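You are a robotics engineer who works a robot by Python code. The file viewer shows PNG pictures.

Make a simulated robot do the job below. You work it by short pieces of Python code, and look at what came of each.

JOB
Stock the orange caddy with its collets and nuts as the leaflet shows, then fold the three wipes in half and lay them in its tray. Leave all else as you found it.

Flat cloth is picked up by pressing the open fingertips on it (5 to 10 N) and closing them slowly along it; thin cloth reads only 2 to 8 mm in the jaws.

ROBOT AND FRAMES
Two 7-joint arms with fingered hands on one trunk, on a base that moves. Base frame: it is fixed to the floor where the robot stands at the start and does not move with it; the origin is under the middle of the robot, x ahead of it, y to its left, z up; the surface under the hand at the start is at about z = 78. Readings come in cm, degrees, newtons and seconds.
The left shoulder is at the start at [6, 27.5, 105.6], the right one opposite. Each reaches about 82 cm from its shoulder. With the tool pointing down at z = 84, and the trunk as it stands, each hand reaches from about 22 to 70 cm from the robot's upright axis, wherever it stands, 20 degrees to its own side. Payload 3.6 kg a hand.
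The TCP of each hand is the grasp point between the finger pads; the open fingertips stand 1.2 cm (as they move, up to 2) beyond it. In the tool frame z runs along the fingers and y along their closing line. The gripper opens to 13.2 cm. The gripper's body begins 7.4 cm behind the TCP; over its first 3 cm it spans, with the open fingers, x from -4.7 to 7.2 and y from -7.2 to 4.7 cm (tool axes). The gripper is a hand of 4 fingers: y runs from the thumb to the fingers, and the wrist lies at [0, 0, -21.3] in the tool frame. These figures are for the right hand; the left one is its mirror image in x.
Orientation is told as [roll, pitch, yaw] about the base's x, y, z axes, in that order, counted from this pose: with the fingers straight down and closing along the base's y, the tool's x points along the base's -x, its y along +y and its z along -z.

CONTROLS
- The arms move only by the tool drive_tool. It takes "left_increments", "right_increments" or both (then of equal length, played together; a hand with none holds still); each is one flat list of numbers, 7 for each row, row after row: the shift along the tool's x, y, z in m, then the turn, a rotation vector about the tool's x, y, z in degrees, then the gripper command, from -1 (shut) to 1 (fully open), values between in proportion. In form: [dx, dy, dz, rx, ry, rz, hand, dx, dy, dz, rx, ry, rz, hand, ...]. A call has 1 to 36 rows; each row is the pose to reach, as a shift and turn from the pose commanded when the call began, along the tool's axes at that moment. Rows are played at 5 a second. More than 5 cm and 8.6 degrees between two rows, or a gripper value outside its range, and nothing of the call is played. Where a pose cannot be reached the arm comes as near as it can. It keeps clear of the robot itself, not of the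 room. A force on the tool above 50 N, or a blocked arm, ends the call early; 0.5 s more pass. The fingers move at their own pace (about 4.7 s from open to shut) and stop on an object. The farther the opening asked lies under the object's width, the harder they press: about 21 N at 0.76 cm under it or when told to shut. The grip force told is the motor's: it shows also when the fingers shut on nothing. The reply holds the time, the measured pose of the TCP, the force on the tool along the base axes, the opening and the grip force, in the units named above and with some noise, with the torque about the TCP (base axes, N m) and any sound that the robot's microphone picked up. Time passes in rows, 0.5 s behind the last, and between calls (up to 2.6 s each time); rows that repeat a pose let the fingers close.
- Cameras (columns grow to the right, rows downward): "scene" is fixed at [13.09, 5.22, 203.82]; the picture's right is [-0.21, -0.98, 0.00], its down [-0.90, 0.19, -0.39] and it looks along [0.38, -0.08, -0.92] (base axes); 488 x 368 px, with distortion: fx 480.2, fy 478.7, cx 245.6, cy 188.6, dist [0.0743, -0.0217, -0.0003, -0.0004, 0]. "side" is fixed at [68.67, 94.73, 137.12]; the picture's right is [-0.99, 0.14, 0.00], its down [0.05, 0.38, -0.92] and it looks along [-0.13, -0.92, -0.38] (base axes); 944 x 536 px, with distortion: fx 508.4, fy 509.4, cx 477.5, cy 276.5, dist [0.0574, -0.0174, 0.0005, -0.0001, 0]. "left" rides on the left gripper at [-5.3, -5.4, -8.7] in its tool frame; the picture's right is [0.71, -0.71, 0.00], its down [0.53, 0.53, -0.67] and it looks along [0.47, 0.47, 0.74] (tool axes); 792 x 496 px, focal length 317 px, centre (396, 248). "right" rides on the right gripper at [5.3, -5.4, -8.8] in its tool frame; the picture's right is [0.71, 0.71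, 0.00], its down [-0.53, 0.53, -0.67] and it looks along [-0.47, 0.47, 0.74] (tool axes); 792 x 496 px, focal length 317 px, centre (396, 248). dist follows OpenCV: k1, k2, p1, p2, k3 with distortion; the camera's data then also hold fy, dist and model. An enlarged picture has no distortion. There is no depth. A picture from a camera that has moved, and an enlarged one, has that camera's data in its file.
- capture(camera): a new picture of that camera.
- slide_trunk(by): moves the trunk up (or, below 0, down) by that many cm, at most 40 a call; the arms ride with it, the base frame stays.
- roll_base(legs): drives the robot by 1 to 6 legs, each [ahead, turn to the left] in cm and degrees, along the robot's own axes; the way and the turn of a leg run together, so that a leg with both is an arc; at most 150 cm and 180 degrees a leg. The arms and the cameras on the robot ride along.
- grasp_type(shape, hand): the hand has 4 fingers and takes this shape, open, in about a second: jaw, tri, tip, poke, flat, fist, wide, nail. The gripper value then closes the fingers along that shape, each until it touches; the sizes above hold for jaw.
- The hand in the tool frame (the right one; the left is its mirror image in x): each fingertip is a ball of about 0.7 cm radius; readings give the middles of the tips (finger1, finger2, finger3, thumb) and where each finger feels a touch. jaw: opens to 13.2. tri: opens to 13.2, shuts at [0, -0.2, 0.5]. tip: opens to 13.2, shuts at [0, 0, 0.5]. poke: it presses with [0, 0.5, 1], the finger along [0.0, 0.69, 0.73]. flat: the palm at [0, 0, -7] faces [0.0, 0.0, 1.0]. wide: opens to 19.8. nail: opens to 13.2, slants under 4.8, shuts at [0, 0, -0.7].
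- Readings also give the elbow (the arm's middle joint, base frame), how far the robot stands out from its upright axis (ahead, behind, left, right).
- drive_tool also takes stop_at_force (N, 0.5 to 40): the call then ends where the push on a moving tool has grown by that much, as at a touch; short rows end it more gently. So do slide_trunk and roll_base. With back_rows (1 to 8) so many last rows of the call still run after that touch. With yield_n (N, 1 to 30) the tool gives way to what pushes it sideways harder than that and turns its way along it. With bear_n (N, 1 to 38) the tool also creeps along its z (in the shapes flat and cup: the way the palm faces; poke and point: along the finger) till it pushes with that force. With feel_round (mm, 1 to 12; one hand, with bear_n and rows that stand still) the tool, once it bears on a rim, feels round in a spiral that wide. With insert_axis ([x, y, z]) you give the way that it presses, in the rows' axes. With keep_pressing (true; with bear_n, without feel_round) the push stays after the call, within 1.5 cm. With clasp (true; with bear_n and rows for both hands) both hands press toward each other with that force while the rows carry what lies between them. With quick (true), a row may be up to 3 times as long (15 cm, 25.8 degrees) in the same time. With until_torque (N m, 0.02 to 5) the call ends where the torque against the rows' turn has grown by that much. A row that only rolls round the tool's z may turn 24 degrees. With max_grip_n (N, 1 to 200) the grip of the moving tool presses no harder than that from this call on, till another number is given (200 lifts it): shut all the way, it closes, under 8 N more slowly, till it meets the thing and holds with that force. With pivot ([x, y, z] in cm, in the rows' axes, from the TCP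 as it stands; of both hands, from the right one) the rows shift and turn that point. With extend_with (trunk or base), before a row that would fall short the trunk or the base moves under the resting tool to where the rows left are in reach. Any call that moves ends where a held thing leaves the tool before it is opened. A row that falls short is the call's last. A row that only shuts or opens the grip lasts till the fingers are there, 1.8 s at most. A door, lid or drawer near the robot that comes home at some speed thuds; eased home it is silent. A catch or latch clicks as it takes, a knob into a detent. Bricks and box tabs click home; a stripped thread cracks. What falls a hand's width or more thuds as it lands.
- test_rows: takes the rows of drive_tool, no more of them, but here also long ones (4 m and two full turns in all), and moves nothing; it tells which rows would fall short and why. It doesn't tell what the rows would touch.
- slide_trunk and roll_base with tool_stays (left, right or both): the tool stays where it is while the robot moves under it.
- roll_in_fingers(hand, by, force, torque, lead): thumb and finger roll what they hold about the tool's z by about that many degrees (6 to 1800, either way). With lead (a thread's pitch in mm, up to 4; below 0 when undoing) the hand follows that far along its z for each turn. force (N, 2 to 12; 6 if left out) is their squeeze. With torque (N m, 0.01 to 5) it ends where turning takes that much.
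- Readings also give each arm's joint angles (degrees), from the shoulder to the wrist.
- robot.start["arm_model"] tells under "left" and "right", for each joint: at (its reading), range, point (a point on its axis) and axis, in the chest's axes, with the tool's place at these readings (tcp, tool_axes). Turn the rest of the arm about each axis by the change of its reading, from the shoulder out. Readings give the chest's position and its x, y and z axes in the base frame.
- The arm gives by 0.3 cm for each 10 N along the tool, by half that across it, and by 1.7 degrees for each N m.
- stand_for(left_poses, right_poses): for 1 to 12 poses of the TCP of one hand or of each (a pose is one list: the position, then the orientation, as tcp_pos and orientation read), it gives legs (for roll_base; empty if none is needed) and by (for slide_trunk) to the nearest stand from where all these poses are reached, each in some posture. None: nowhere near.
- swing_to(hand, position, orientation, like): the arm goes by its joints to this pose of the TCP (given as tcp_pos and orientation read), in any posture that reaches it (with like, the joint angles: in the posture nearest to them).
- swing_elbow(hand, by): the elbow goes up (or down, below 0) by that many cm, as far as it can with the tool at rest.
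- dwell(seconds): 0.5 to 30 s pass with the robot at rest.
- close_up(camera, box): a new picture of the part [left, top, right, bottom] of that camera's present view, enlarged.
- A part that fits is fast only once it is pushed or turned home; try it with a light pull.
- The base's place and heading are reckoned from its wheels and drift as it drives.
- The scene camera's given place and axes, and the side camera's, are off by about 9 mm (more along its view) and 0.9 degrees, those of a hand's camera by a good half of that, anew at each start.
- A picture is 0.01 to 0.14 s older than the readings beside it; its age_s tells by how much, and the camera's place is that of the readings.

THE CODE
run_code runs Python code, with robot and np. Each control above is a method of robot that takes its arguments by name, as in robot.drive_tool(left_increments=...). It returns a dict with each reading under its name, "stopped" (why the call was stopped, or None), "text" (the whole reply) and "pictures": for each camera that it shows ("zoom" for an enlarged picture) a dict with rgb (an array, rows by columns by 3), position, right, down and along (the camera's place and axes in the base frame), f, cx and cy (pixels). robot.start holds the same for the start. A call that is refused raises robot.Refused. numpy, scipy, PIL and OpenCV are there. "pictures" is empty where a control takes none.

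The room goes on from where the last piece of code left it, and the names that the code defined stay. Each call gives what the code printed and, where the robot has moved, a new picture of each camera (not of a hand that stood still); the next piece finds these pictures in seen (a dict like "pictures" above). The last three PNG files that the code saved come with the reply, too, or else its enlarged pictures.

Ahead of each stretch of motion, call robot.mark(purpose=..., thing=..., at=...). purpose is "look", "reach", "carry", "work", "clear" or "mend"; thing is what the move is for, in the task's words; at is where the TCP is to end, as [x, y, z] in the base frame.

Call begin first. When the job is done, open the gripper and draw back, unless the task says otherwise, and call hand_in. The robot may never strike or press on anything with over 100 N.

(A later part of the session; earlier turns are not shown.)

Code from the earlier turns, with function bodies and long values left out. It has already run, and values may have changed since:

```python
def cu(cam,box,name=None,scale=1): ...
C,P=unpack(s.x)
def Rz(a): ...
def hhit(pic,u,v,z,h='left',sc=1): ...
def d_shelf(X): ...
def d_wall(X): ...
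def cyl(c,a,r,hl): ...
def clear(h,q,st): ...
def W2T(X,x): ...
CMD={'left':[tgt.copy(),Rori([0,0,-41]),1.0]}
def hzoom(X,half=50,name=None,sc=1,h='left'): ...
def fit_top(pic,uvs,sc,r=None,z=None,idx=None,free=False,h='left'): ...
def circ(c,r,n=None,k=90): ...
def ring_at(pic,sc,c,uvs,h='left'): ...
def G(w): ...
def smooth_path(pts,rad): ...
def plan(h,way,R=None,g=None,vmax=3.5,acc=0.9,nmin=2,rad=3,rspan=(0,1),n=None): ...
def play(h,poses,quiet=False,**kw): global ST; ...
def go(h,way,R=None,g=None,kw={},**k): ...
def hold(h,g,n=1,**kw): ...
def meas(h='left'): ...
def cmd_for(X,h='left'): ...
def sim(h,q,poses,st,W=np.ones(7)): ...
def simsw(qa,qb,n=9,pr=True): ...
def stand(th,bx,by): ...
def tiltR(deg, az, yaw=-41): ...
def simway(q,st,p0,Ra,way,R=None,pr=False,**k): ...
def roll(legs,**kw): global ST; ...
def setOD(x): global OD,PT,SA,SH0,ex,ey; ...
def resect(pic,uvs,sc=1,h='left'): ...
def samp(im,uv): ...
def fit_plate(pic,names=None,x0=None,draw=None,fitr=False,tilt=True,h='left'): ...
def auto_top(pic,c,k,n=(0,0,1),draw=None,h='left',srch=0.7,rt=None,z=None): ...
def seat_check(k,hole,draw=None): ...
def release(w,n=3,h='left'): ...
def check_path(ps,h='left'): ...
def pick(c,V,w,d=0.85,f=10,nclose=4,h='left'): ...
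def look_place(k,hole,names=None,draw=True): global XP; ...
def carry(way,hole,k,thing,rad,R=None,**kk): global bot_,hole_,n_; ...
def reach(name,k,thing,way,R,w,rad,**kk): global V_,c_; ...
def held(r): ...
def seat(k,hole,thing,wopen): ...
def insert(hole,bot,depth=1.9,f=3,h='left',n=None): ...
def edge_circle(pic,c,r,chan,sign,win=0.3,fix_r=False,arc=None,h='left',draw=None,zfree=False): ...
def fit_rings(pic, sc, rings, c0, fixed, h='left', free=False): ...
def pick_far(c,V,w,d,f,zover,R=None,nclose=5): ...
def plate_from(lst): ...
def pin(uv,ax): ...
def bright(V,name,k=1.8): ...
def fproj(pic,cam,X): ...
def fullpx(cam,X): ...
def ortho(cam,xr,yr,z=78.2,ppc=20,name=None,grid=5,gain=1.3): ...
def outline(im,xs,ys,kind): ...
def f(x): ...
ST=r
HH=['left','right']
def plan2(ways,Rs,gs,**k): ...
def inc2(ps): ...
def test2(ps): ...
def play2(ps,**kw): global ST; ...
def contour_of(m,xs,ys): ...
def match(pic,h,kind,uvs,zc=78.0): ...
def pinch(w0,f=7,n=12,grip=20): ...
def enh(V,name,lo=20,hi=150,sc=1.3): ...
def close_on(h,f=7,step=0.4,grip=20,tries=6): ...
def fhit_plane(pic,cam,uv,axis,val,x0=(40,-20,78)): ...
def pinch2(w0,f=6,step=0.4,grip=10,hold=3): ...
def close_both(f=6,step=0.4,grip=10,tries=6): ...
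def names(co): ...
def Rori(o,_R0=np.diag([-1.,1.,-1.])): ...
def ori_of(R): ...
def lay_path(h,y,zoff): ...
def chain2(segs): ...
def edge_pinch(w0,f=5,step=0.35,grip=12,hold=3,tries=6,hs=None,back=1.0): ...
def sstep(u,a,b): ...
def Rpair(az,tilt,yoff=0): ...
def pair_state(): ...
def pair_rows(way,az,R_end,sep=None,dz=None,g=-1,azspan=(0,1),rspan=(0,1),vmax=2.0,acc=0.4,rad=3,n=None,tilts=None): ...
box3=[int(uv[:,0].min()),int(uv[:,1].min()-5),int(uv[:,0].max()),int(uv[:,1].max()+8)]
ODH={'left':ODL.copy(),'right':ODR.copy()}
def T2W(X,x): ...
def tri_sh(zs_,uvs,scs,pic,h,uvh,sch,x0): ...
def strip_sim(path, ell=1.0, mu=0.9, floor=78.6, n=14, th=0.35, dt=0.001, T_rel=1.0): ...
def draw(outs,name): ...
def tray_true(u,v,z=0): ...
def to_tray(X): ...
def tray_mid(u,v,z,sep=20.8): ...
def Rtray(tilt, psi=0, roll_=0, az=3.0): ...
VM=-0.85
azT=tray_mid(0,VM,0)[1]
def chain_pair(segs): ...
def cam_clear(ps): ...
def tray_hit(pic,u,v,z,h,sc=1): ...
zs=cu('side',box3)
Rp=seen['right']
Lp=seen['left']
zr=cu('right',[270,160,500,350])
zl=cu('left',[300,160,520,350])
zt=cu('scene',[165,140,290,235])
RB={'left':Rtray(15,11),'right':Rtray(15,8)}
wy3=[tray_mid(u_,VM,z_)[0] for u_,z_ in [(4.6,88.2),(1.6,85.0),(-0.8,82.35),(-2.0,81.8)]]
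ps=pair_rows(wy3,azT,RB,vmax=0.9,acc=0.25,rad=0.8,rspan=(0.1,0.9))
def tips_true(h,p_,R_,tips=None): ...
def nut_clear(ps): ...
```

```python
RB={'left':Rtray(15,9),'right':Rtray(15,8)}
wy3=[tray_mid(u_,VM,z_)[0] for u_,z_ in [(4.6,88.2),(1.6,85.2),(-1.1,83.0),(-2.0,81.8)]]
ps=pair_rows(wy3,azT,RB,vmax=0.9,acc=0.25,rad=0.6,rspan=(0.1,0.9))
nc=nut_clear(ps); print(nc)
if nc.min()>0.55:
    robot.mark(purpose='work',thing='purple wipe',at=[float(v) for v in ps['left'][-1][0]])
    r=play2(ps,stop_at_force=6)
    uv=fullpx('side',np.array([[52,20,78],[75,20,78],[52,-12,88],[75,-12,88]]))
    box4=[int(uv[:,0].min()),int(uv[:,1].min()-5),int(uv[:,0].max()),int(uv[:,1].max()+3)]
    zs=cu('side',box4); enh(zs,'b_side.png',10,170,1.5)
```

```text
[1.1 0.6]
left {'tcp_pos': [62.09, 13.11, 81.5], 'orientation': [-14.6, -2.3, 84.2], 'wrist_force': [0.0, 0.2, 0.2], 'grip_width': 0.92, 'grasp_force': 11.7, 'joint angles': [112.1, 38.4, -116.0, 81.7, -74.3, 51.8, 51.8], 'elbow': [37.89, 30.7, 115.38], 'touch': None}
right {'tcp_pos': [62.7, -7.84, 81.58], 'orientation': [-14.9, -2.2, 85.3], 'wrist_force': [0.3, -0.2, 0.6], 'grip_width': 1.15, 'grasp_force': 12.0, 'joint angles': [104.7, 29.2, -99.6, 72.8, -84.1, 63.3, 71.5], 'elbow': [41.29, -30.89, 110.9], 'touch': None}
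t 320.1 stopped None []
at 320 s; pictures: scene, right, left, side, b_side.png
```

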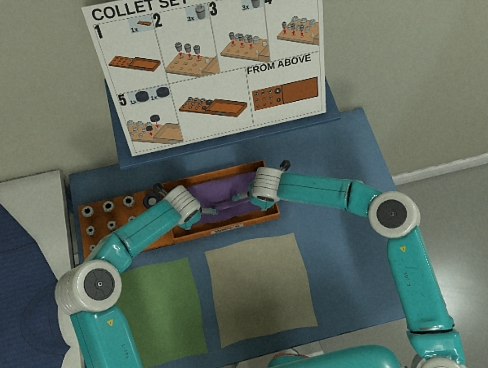

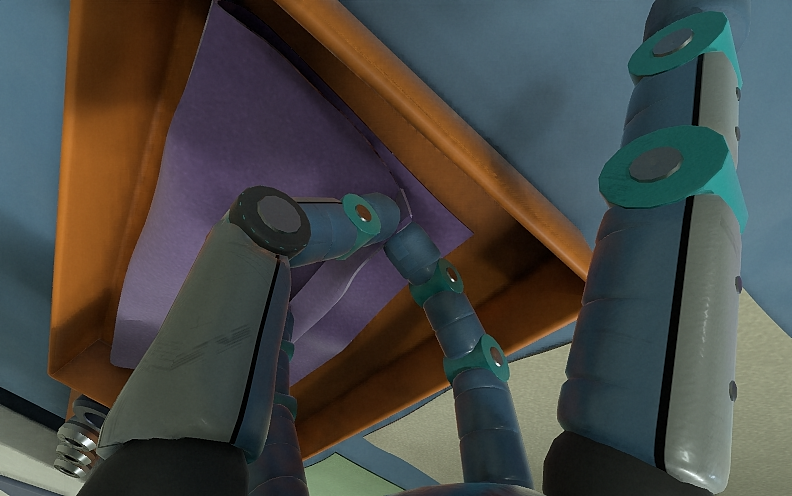

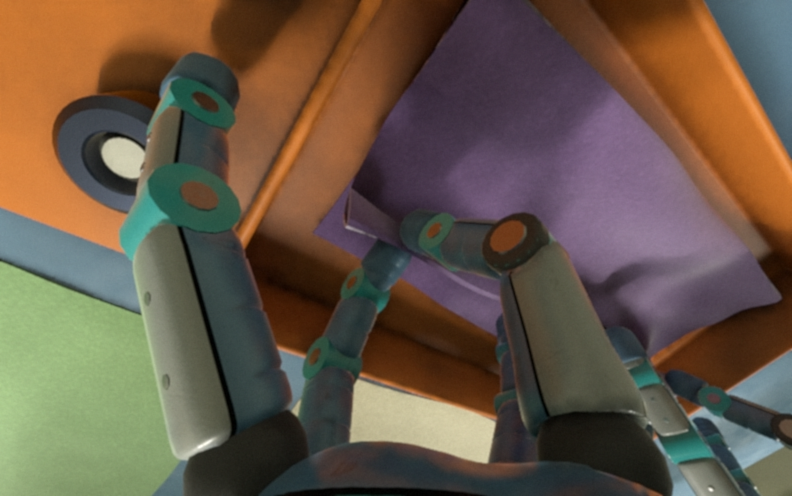

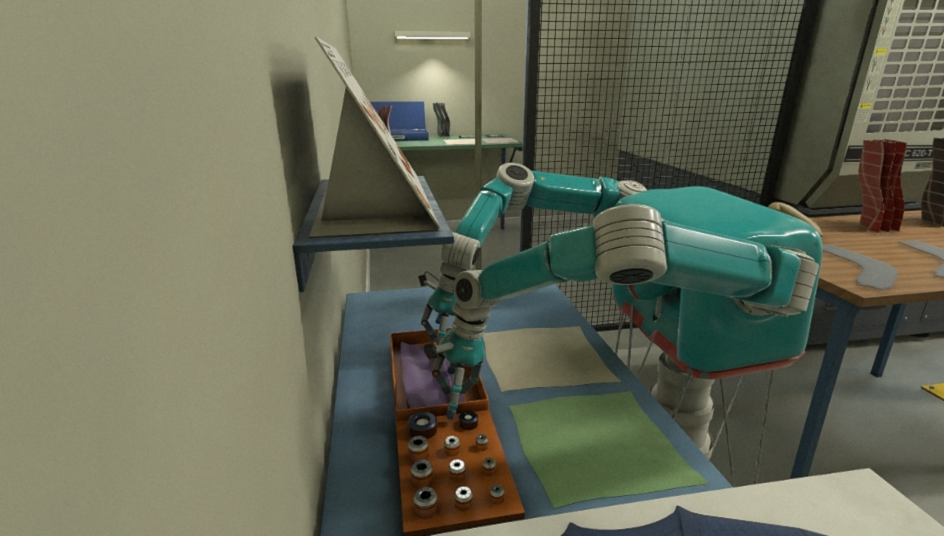

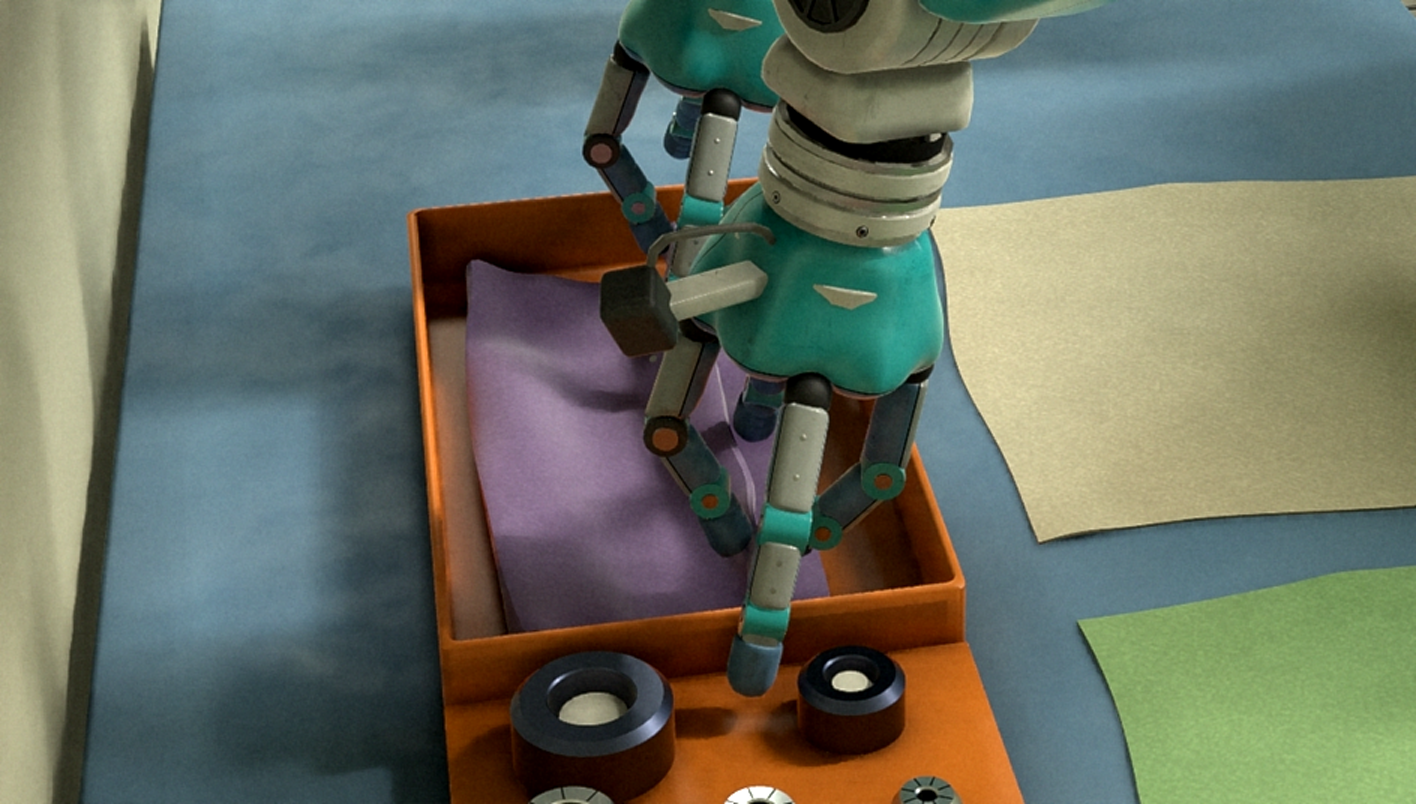

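```python
robot.mark(purpose='clear',thing='purple wipe',at=[60.5,13.1,85.5])
offs=[(0,0,0),(-0.1,0,0.05),(-0.3,0,0.1),(-0.5,0,0.2),(-0.6,0,0.3),(-0.8,0,0.7),(-1.2,0,1.4),(-1.6,0,2.3),(-1.9,0,3.2),(-2.0,0,3.7)]
ps={h:[(CMD[h][0]+o_,CMD[h][1],G(2.4)) for o_ in offs] for h in HH}
for h in HH: check_path(ps[h],h)
r=play2(ps)
zs=cu('side',box4); enh(zs,'b_side.png',10,170,1.5)
```

```text
predicted: shelf 5.5 wall 22.7 q2max 42.0 q4min 81.0 end [ 117.   42. -115.   87.  -73.   54.   54.] [ 37.  32. 118.] rows 10
  predicted: shelf 5.8 wall 23.4 q2max 32.0 q4min 72.0 end [109.  32. -98.  78. -82.  66.  74.] [ 41. -32. 114.] rows 10
left {'tcp_pos': [60.11, 13.05, 85.17], 'orientation': [-14.6, -2.2, 84.2], 'wrist_force': [0.1, 0.2, 0.2], 'grip_width': 2.42, 'grasp_force': 0.0, 'joint angles': [117.6, 41.9, -116.3, 88.0, -72.7, 53.5, 53.7], 'elbow': [36.52, 31.71, 118.4], 'touch': None}
right {'tcp_pos': [60.7, -7.8, 85.32], 'orientation': [-14.9, -2.2, 85.3], 'wrist_force': [0.2, -0.2, 0.2], 'grip_width': 2.42, 'grasp_force': 0.0, 'joint angles': [108.7, 32.7, -98.2, 79.4, -82.8, 66.1, 74.6], 'elbow': [40.6, -32.1, 113.51], 'touch': None}
t 323.1 stopped None []
at 323 s; pictures: scene, right, left, side, b_side.png
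```

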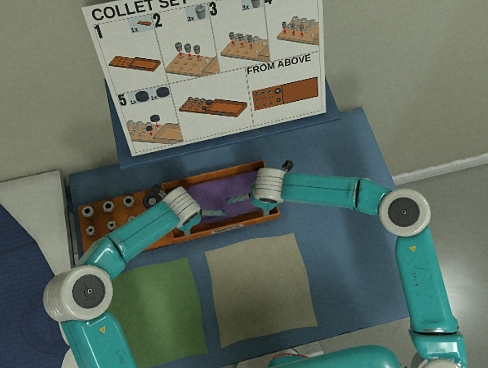

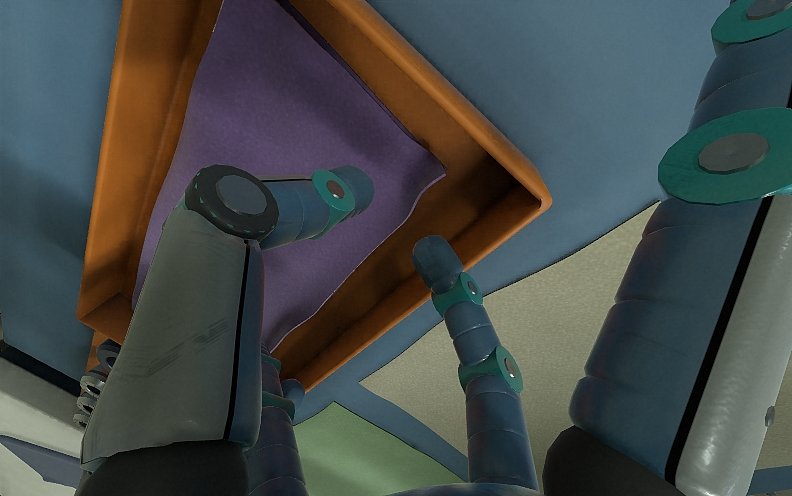

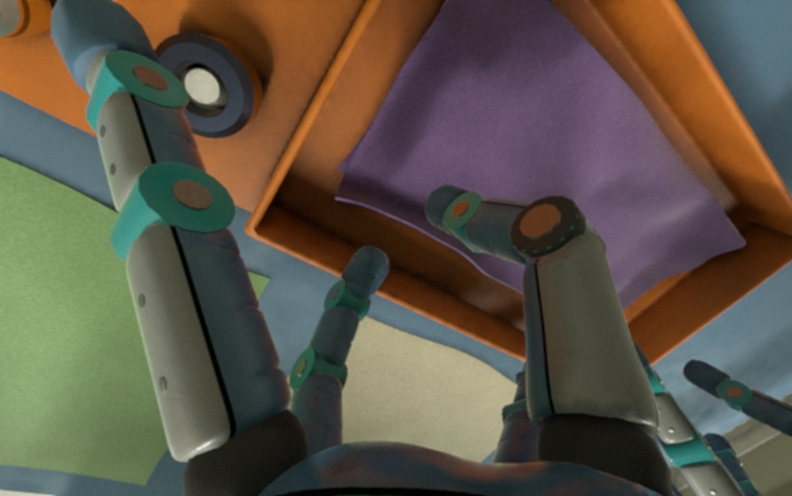

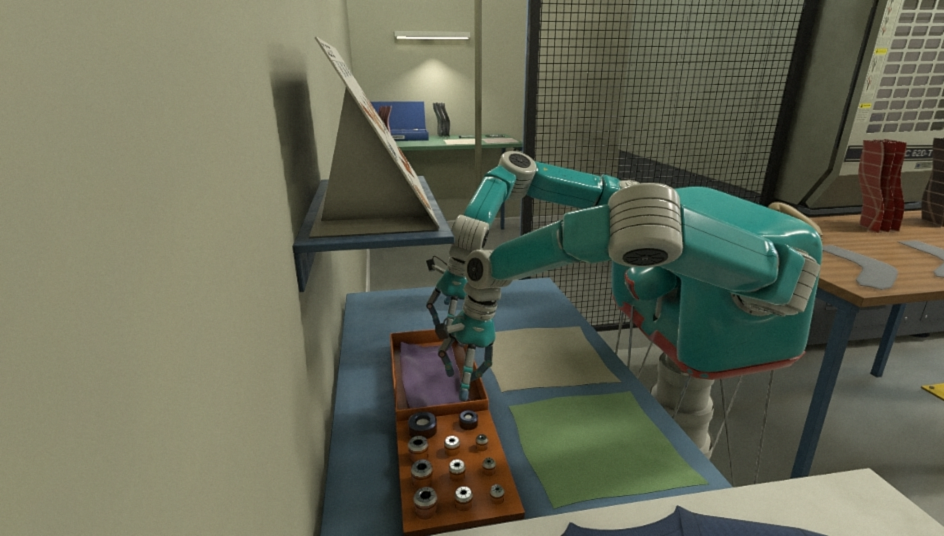

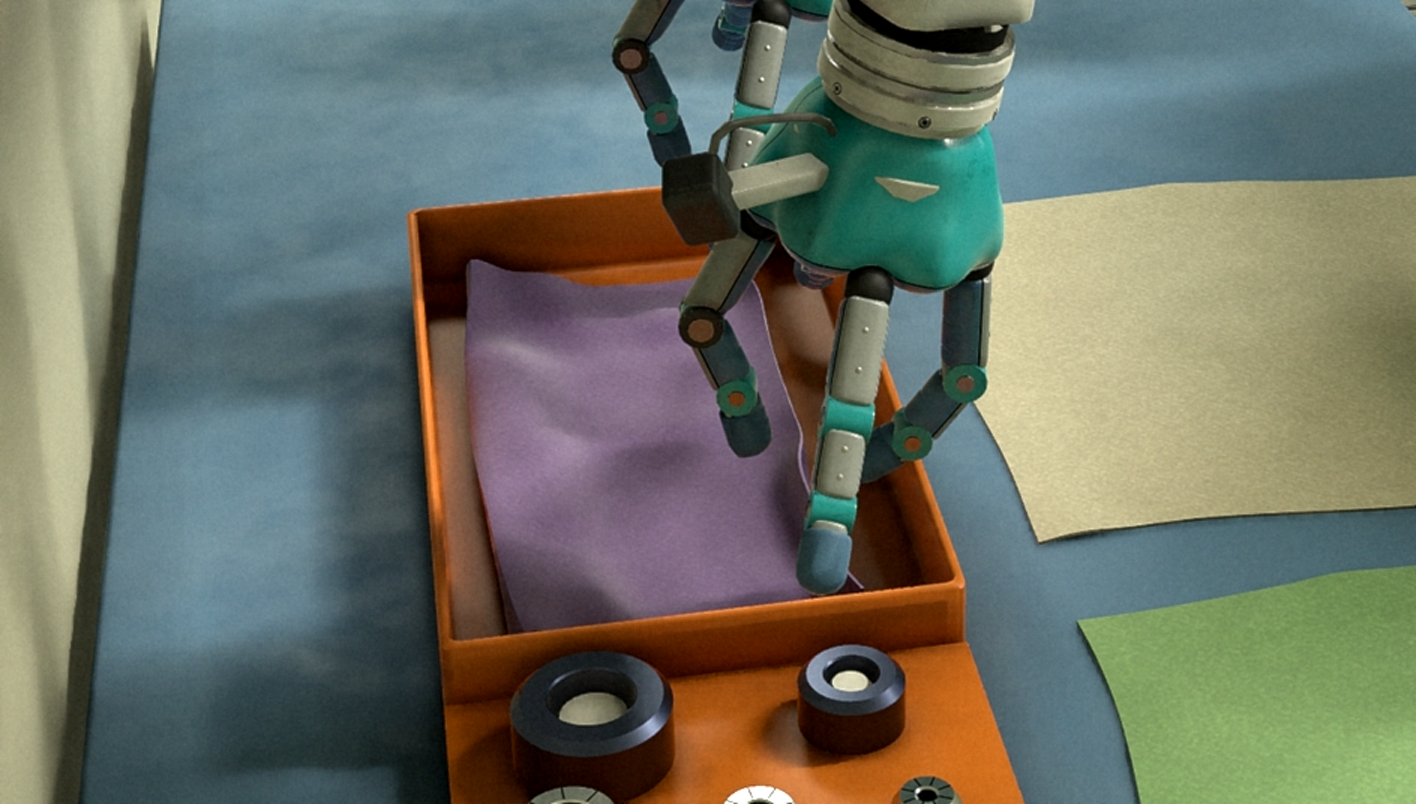

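```python
zr=cu('right',[260,100,520,370]); enh(zr,'b_right.png',5,110,1.3)
zl=cu('left',[290,120,540,310]); enh(zl,'b_left.png',5,130,1.3)
im,xs,ys=ortho('scene',(52,76),(-15,21),z=79.0,ppc=28,name='b_top.png',gain=1.6)
```

```text
at 323 s; pictures: b_right.png, b_left.png, b_top.png
```

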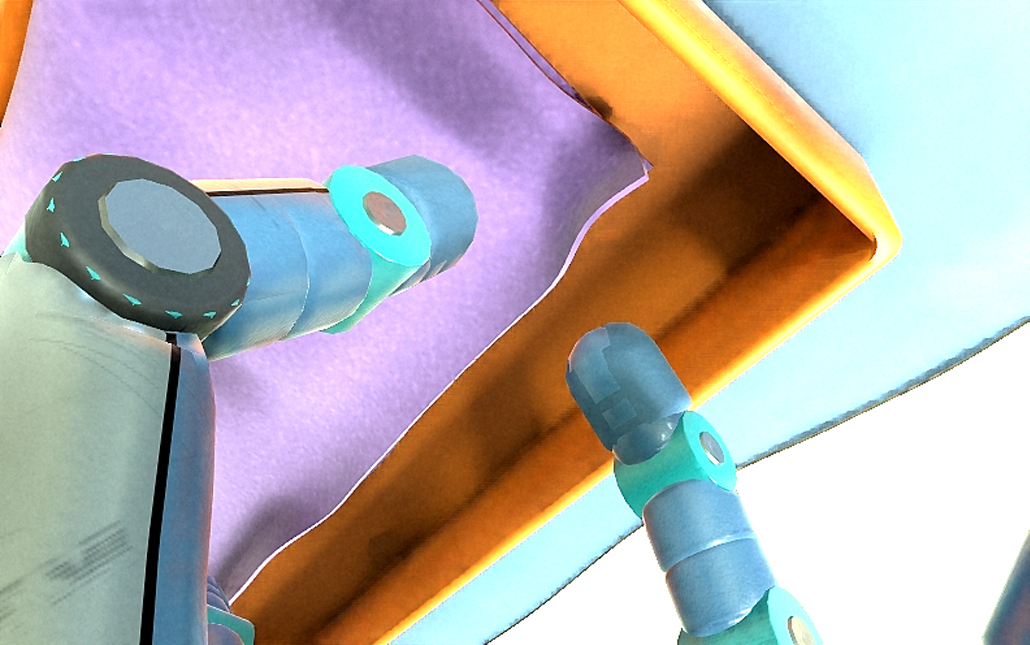

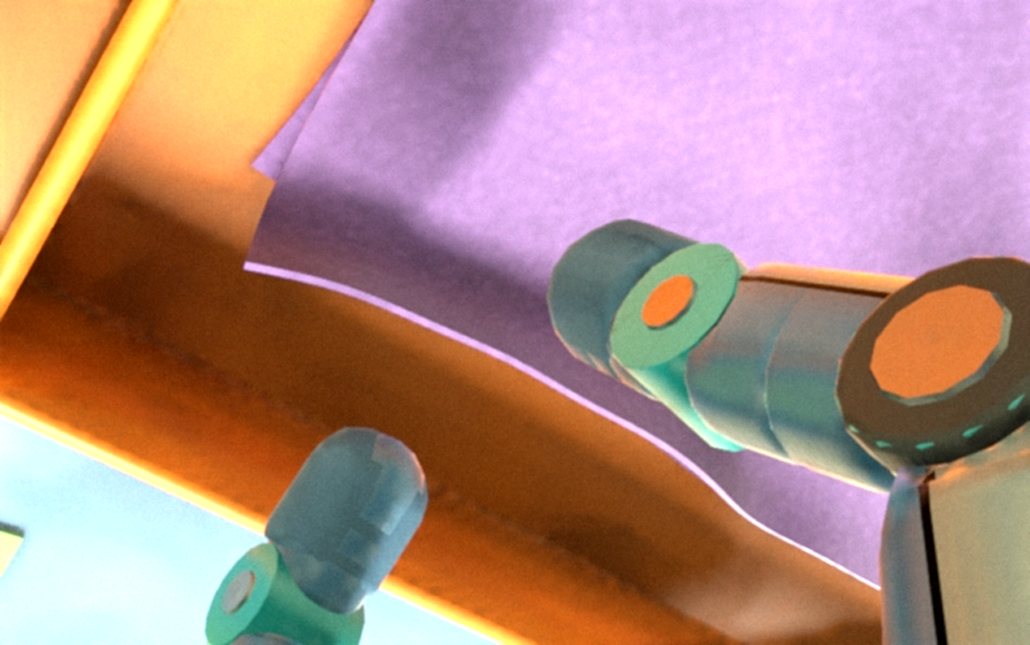

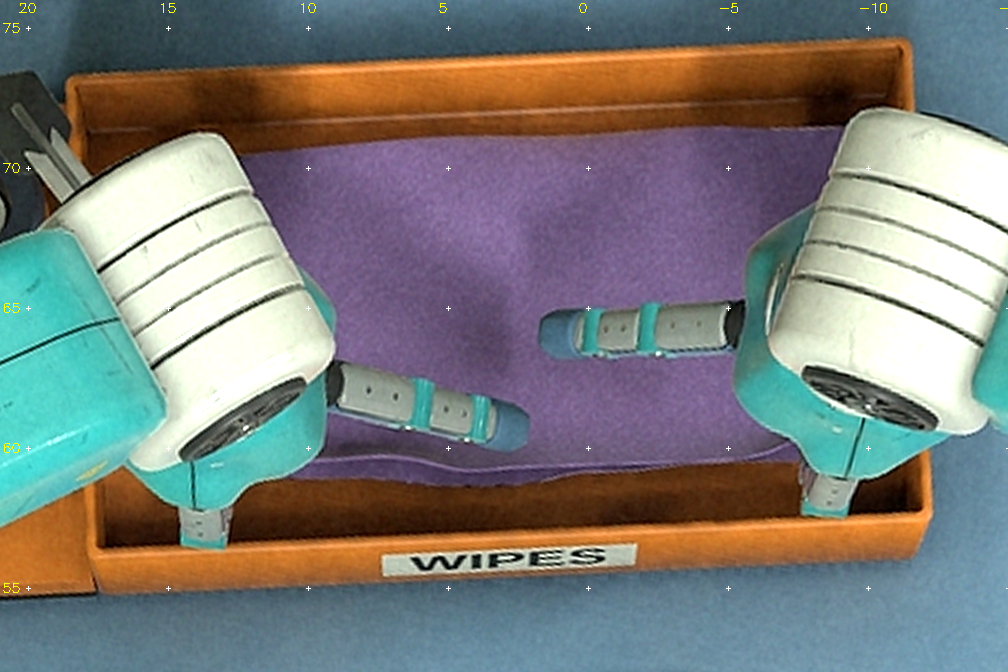

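```python
Rp=seen['right']; Lp=seen['left']
print('R',[hhit(Rp,*uv_,78.3,'right').round(2).tolist() for uv_ in [(362,384),(440,323),(510,283),(570,255),(615,227),(655,203)]])
print('L',[hhit(Lp,*uv_,78.25,'left').round(2).tolist() for uv_ in [(368,318),(420,335),(470,352),(515,383),(270,278),(259,300)]])
im,xs,ys=ortho('scene',(20,58),(-20,46),ppc=14,name='b_top.png')
for kind in 'bg':
    m=outline(im,xs,ys,kind); jj=np.where(m.any(0))[0]
    print(kind,'y range',ys[jj[0]].round(2),ys[jj[-1]].round(2))
    print([(round(ys[j],1),round(xs[np.argmax(m[:,j])],2)) for j in jj[7::21]])
    ii=np.where(m.any(1))[0]; print([(round(xs[i],1),round(ys[np.argmax(m[i])],1),round(ys[len(ys)-1-np.argmax(m[i,::-1])],1)) for i in ii[14:110:14]])
```

```text
R [[51.04, 10.0, 78.3], [52.27, -0.68, 78.3], [52.15, -6.36, 78.3], [51.72, -9.91, 78.3], [51.81, -12.37, 78.3], [51.84, -14.25, 78.3]]
L [[51.91, 8.33, 78.25], [52.53, 4.03, 78.25], [53.15, -0.78, 78.25], [52.39, -7.42, 78.25], [51.48, 15.32, 78.25], [49.65, 15.1, 78.25]]
b y range 10.07 -15.36
[(np.float64(9.6), np.float64(51.14)), (np.float64(8.1), np.float64(51.21)), (np.float64(6.6), np.float64(51.21)), (np.float64(5.1), np.float64(51.29)), (np.float64(3.6), np.float64(51.43)), (np.float64(2.1), np.float64(51.64)), (np.float64(0.6), np.float64(51.86)), (np.float64(-0.9), np.float64(52.0)), (np.float64(-2.4), np.float64(52.0)), (np.float64(-3.9), np.float64(52.0)), (np.float64(-5.4), np.float64(51.86)), (np.float64(-6.9), np.float64(51.64)), (np.float64(-8.4), np.float64(51.43)), (np.float64(-9.9), np.float64(51.36)), (np.float64(-11.4), np.float64(51.29)), (np.float64(-12.9), np.float64(51.29)), (np.float64(-14.4), np.float64(51.36))]
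[(np.float64(51.1), np.float64(10.1), np.float64(-14.7)), (np.float64(50.1), np.float64(10.0), np.float64(-14.7)), (np.float64(49.1), np.float64(9.9), np.float64(-14.7)), (np.float64(48.1), np.float64(9.7), np.float64(-14.8)), (np.float64(47.1), np.float64(9.6), np.float64(-14.9)), (np.float64(46.1), np.float64(9.6), np.float64(-14.9)), (np.float64(45.1), np.float64(9.6), np.float64(-15.1))]
g y range 37.14 13.57
[(np.float64(36.6), np.float64(42.14)), (np.float64(35.1), np.float64(48.86)), (np.float64(33.6), np.float64(49.57)), (np.float64(32.1), np.float64(50.07)), (np.float64(30.6), np.float64(50.36)), (np.float64(29.1), np.float64(50.5)), (np.float64(27.6), np.float64(50.71)), (np.float64(26.1), np.float64(50.71)), (np.float64(24.6), np.float64(50.71)), (np.float64(23.1), np.float64(50.64)), (np.float64(21.6), np.float64(50.43)), (np.float64(20.1), np.float64(50.36)), (np.float64(18.6), np.float64(50.43)), (np.float64(17.1), np.float64(50.5)), (np.float64(15.6), np.float64(50.64)), (np.float64(14.1), np.float64(44.43))]
[(np.float64(49.7), np.float64(33.4), np.float64(14.8)), (np.float64(48.7), np.float64(35.4), np.float64(14.7)), (np.float64(47.7), np.float64(35.3), np.float64(14.6)), (np.float64(46.7), np.float64(35.1), np.float64(14.5)), (np.float64(45.7), np.float64(35.2), np.float64(14.4)), (np.float64(44.7), np.float64(35.4), np.float64(14.2)), (np.float64(43.7), np.float64(35.7), np.float64(14.1))]
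at 323 s; pictures: b_top.png
```

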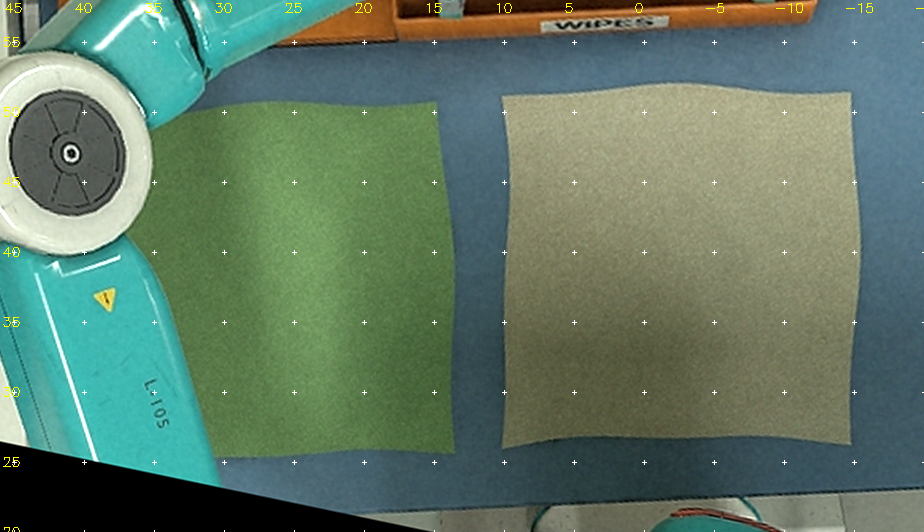

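```python
tg={'left':np.array([50.35,8.3,80.0]),'right':np.array([50.15,-12.65,80.15])}
Rs={'left':Rtray(0,3,2,az=0),'right':Rtray(0,3,0,az=0)}
ways={h:[np.array([tg[h][0]+0.3,tg[h][1],85.3]),tg[h]] for h in HH}
ps=plan2(ways,Rs,{h:G(4.1) for h in HH},vmax=1.8,acc=0.4,rad=2.0,rspan=(0,0.75))
print([ori_of(ps[h][-1][1]) for h in HH],tips_true('left',*ps['left'][-1][:2]).round(2).tolist())
if test2(ps):
    robot.mark(purpose='reach',thing='beige wipe',at=[50.35,8.3,79.8])
    r=play2(ps)
    Rp=seen['right']; Lp=seen['left']
```

```text
[array([ 0.1, -2. , 87. ]), array([ 0.,  0., 87.])] [[50.17, 17.11, 80.67], [47.7, 7.98, 79.14], [49.12, -1.74, 80.28], [51.54, 7.81, 79.14]]
  predicted: shelf 5.5 wall 24.6 q2max 42.0 q4min 87.0 end [ 116.   35. -115.   94.  -65.   57.   63.] [ 38.  29. 117.] rows 14
  predicted: shelf 5.8 wall 25.0 q2max 44.0 q4min 79.0 end [104.  42. -99.  98. -78.  67.  77.] [ 40. -38. 112.] rows 14
['every row is in reach']
left {'tcp_pos': [50.1, 8.34, 79.78], 'orientation': [0.2, -2.2, 86.8], 'wrist_force': [0.1, 0.0, 0.1], 'grip_width': 3.98, 'grasp_force': 0.1, 'joint angles': [115.7, 35.3, -115.7, 95.2, -64.9, 56.5, 63.3], 'elbow': [37.82, 28.5, 117.01], 'touch': None}
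right {'tcp_pos': [50.03, -12.77, 79.88], 'orientation': [0.2, -0.3, 87.3], 'wrist_force': [0.3, -0.5, 0.4], 'grip_width': 4.15, 'grasp_force': 0.0, 'joint angles': [103.9, 42.2, -99.8, 98.9, -77.5, 66.2, 77.1], 'elbow': [40.11, -37.81, 112.31], 'touch': None}
t 326.3 stopped None []
at 326 s; pictures: scene, right, left, side
```

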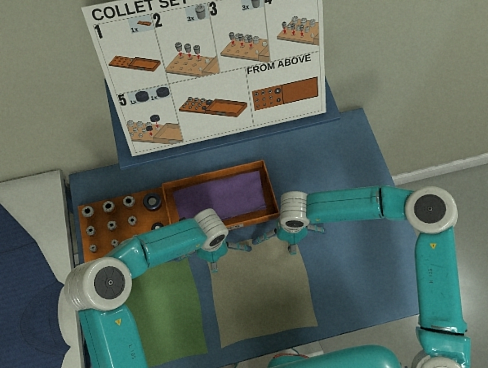

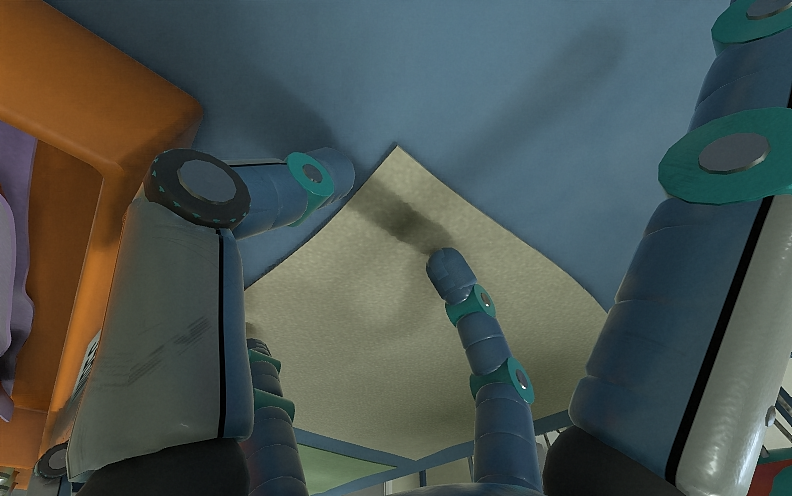

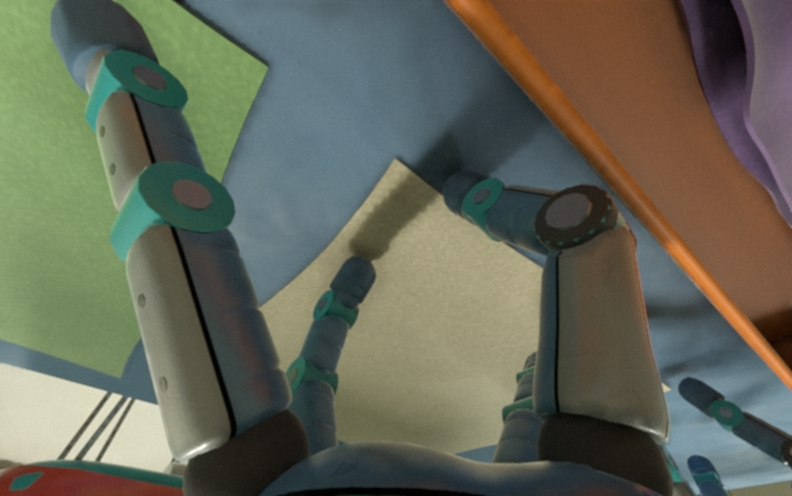

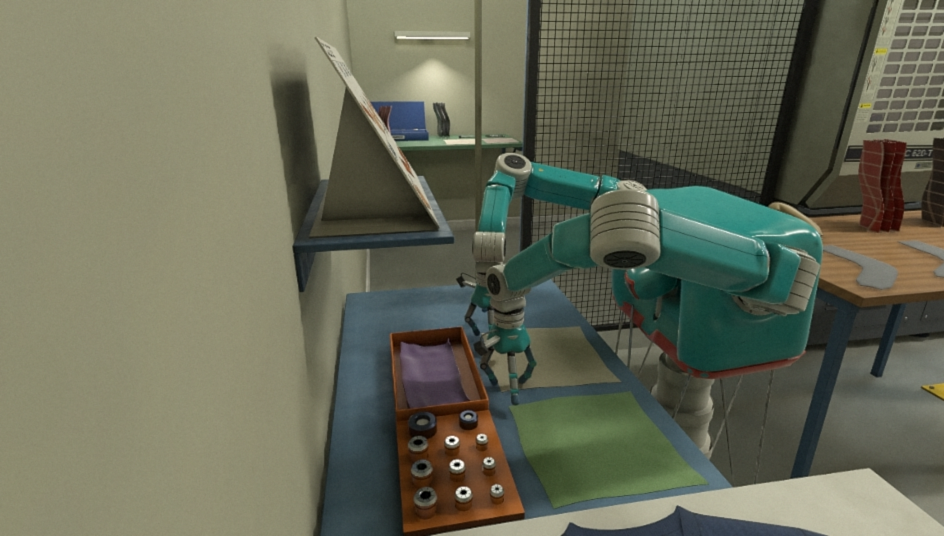

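```python
print('R',[hhit(Rp,*uv_,78.3,'right').round(2).tolist() for uv_ in [(397,145),(362,188),(330,220),(450,188),(500,225)]])
print('L',[hhit(Lp,*uv_,78.25,'left').round(2).tolist() for uv_ in [(396,158),(440,193),(500,240),(350,222),(320,255)]])
for h in HH: print(h,[(meas(h)+CMD[h][1]@np.array(ST[h+'_fingertips'][i])).round(2).tolist() for i in (1,3)])
zs=cu('side',box4); enh(zs,'b_side.png',10,170,1.5)
```

```text
R [[62.41, -7.61, 78.3], [62.28, -4.46, 78.3], [62.41, -1.38, 78.3], [58.95, -7.93, 78.3], [55.58, -8.4, 78.3]]
L [[61.69, 13.52, 78.25], [61.62, 10.23, 78.25], [61.56, 4.81, 78.25], [57.25, 13.43, 78.25], [54.47, 13.69, 78.25]]
left [[47.46, 8.5, 79.32], [52.75, 8.2, 79.23]]
right [[47.33, -12.65, 79.38], [52.72, -12.83, 79.4]]
at 326 s; pictures: b_side.png
```

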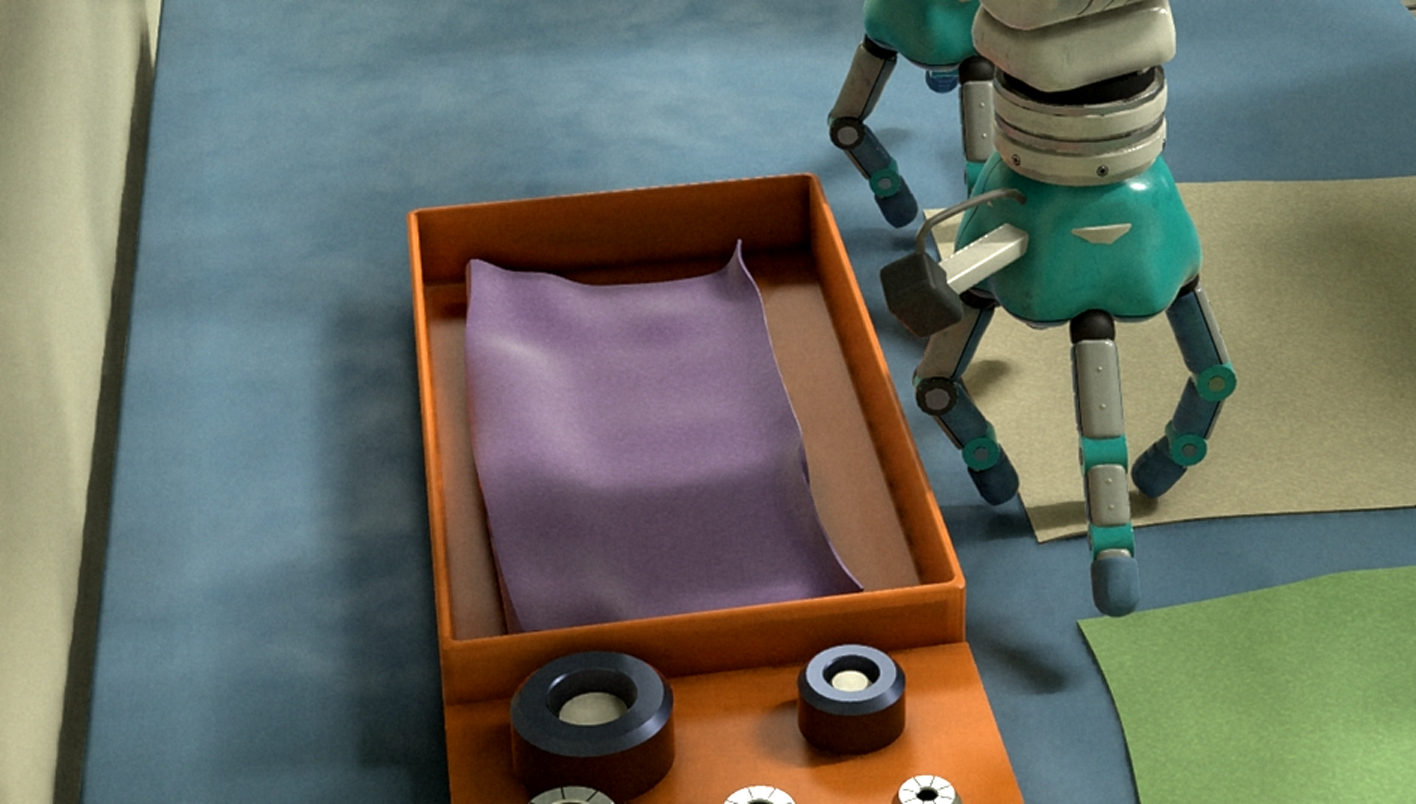

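```python
Rp=seen['right']; Lp=seen['left']
eR=np.array([hhit(Rp,*uv_,78.35,'right') for uv_ in [(397,145),(362,188),(330,220),(450,188),(500,225)]])
eL=np.array([hhit(Lp,*uv_,78.3,'left') for uv_ in [(396,158),(440,193),(500,240),(350,222),(320,255)]])
print(eR.round(2).tolist()); print(eL.round(2).tolist())
gapR=52.72-eR[1,0]; gapL=52.75-eL[1,0]; print(gapL,gapR)
if 0.55<gapR<1.5 and 0.55<gapL<1.5:
    robot.mark(purpose='work',thing='beige wipe',at=[48.5,8.4,79.2])
    r=edge_pinch(4.1,hold=6)
    zl=cu('left',[310,150,490,290]); enh(zl,'b_left.png',5,200,1.3)
    zr=cu('right',[330,140,520,300]); enh(zr,'b_right.png',5,180,1.3)
```

```text
[[51.61, -14.55, 78.35], [51.44, -12.59, 78.35], [51.46, -10.69, 78.35], [49.2, -14.65, 78.35], [46.55, -14.87, 78.35]]
[[51.79, 10.53, 78.3], [51.88, 8.43, 78.3], [52.04, 5.01, 78.3], [48.53, 10.07, 78.3], [46.2, 9.97, 78.3]]
0.8719887150059193 1.2794442504007222
left {'tcp_pos': [48.51, 8.43, 79.11], 'orientation': [0.1, -1.7, 87.1], 'wrist_force': [3.5, -0.5, 5.7], 'grip_width': 1.4, 'grasp_force': 12.2, 'joint angles': [116.2, 36.0, -116.5, 99.4, -66.8, 54.0, 66.9], 'elbow': [37.6, 28.89, 117.2], 'touch': None}
right {'tcp_pos': [48.33, -12.66, 79.08], 'orientation': [-0.1, -0.5, 87.3], 'wrist_force': [3.1, -0.5, 5.4], 'grip_width': 1.33, 'grasp_force': 11.9, 'joint angles': [103.7, 42.5, -100.4, 102.9, -79.8, 64.6, 81.2], 'elbow': [40.1, -38.0, 112.2], 'touch': [[7.68, -0.02, 0.85], None, None, [-0.01, -0.81, 1.1]]}
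t 330.8 stopped None []
    [0.03, 0.53, 0.11] [-0.04, -0.92, 0.23]
    [-0.04, 0.6, 0.16] [0.04, -0.76, 0.13]
at 331 s; pictures: scene, right, left, side, b_left.png, b_right.png
```

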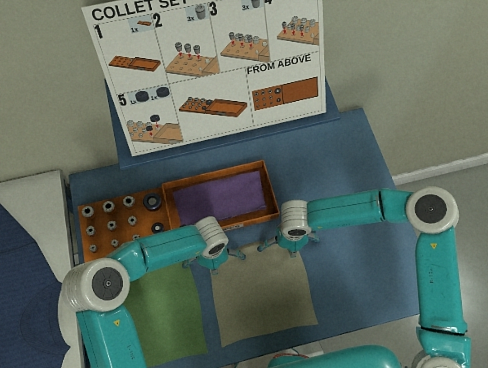

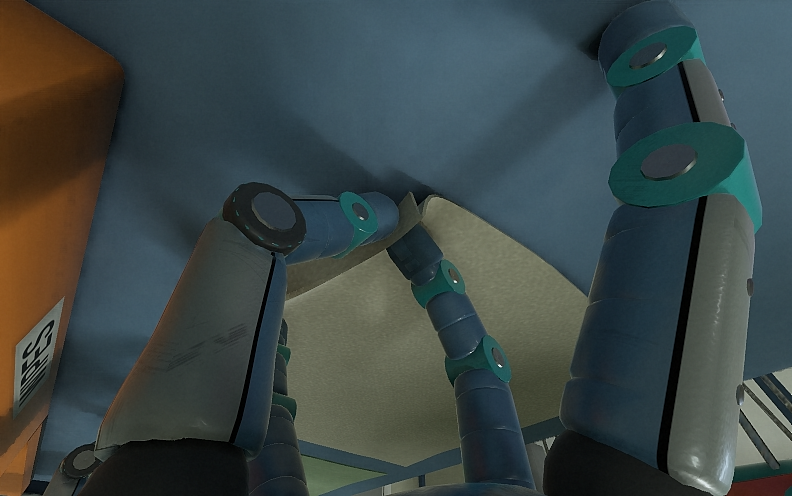

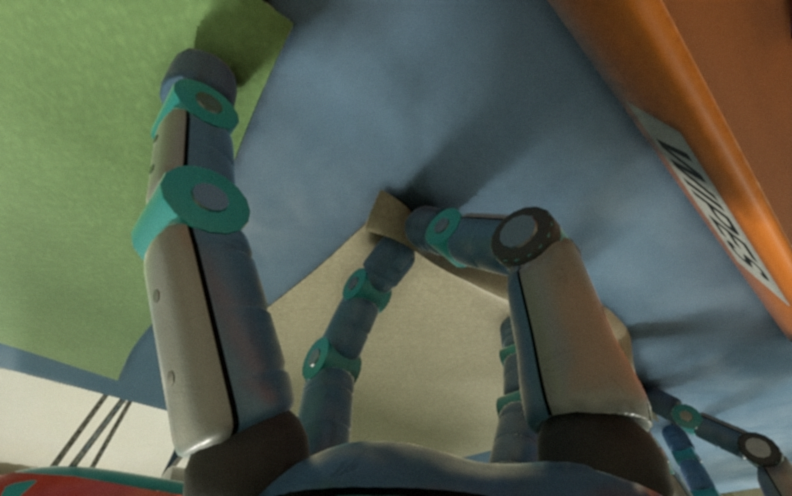

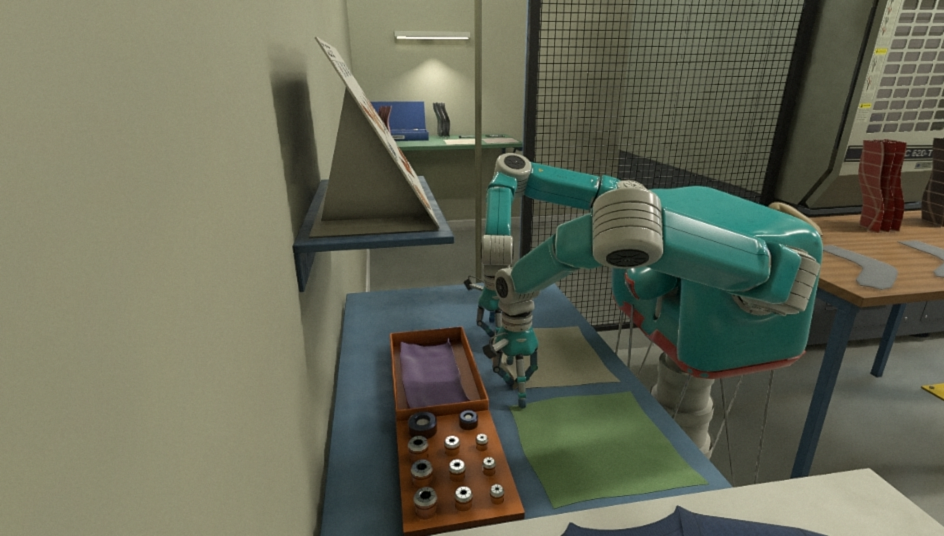

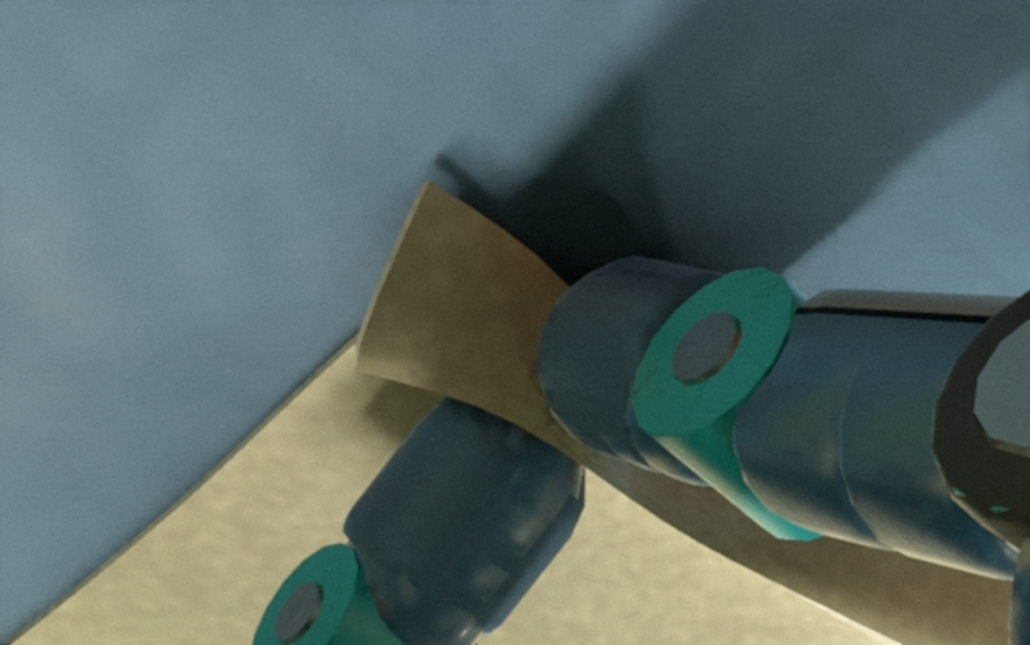

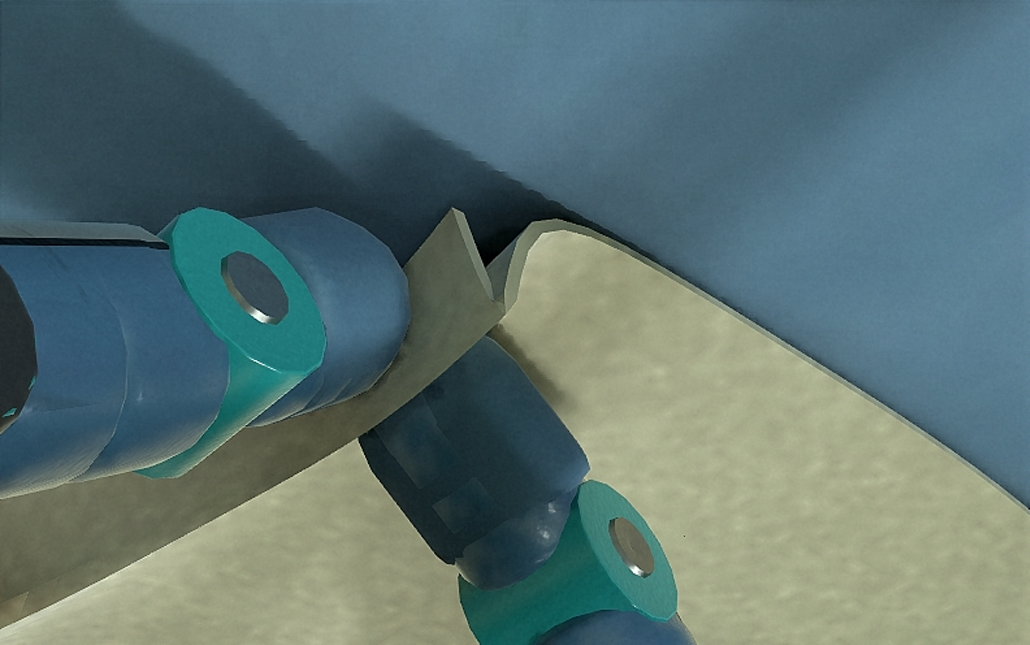

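```python
VM=0.0; SEP=21.15
m0=pair_state()[0]; print(pair_state())
mT,azT=tray_mid(-7.1,VM,106.6,SEP)
way=[m0+[0,0,23.5],np.array([50.5,m0[1]+1.5,106.6]),mT]
RA={h:Rtray(45) for h in HH}
ps=pair_rows(way,azT,RA,sep=SEP,dz=-0.15,vmax=1.7,acc=0.22,rad=2.0,rspan=(0.12,0.8),azspan=(0.5,1))
print(len(ps['left']),cam_clear(ps),[p_[0][2].round(1) for p_ in ps['left'][:6]])
if test2(ps) and min(cam_clear(ps))>2:
    robot.mark(purpose='carry',thing='beige wipe',at=[float(v) for v in ps['left'][-1][0]])
    r=play2(ps)
    zs=cu('side',box3); enh(zs,'b_side.png',10,190,1.5)
```

```text
(array([48.42, -2.12, 79.09]), np.float64(-0.48899904718771986), np.float64(21.090768122569646), np.float64(0.030000000000001137))
29 [3.2, 3.8] [np.float64(79.2), np.float64(79.5), np.float64(80.1), np.float64(80.8), np.float64(81.8), np.float64(83.0)]
  predicted: shelf 12.3 wall 31.7 q2max 55.0 q4min 99.0 end [ 147.   55. -121.  111.  -92.   53.   85.] [ 25.  35. 130.] rows 29
  predicted: shelf 13.4 wall 33.1 q2max 55.0 q4min 102.0 end [130.  45. -94. 102. -99.  71.  87.] [ 34. -36. 125.] rows 29
['every row is in reach']
left {'tcp_pos': [57.08, 13.79, 106.31], 'orientation': [-44.8, 0.1, 93.1], 'wrist_force': [-0.4, -1.0, -0.1], 'grip_width': 1.27, 'grasp_force': 12.3, 'joint angles': [144.2, 56.9, -116.6, 111.5, -93.5, 56.8, 85.4], 'elbow': [26.13, 35.91, 129.39], 'touch': None}
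right {'tcp_pos': [57.64, -7.47, 106.42], 'orientation': [-44.8, -0.1, 93.3], 'wrist_force': [0.0, 0.9, 1.0], 'grip_width': 1.2, 'grasp_force': 12.0, 'joint angles': [129.8, 45.5, -93.4, 102.5, -98.8, 71.9, 86.7], 'elbow': [34.3, -35.89, 125.22], 'touch': None}
t 337.7 stopped None []
at 338 s; pictures: scene, right, left, side, b_side.png
```

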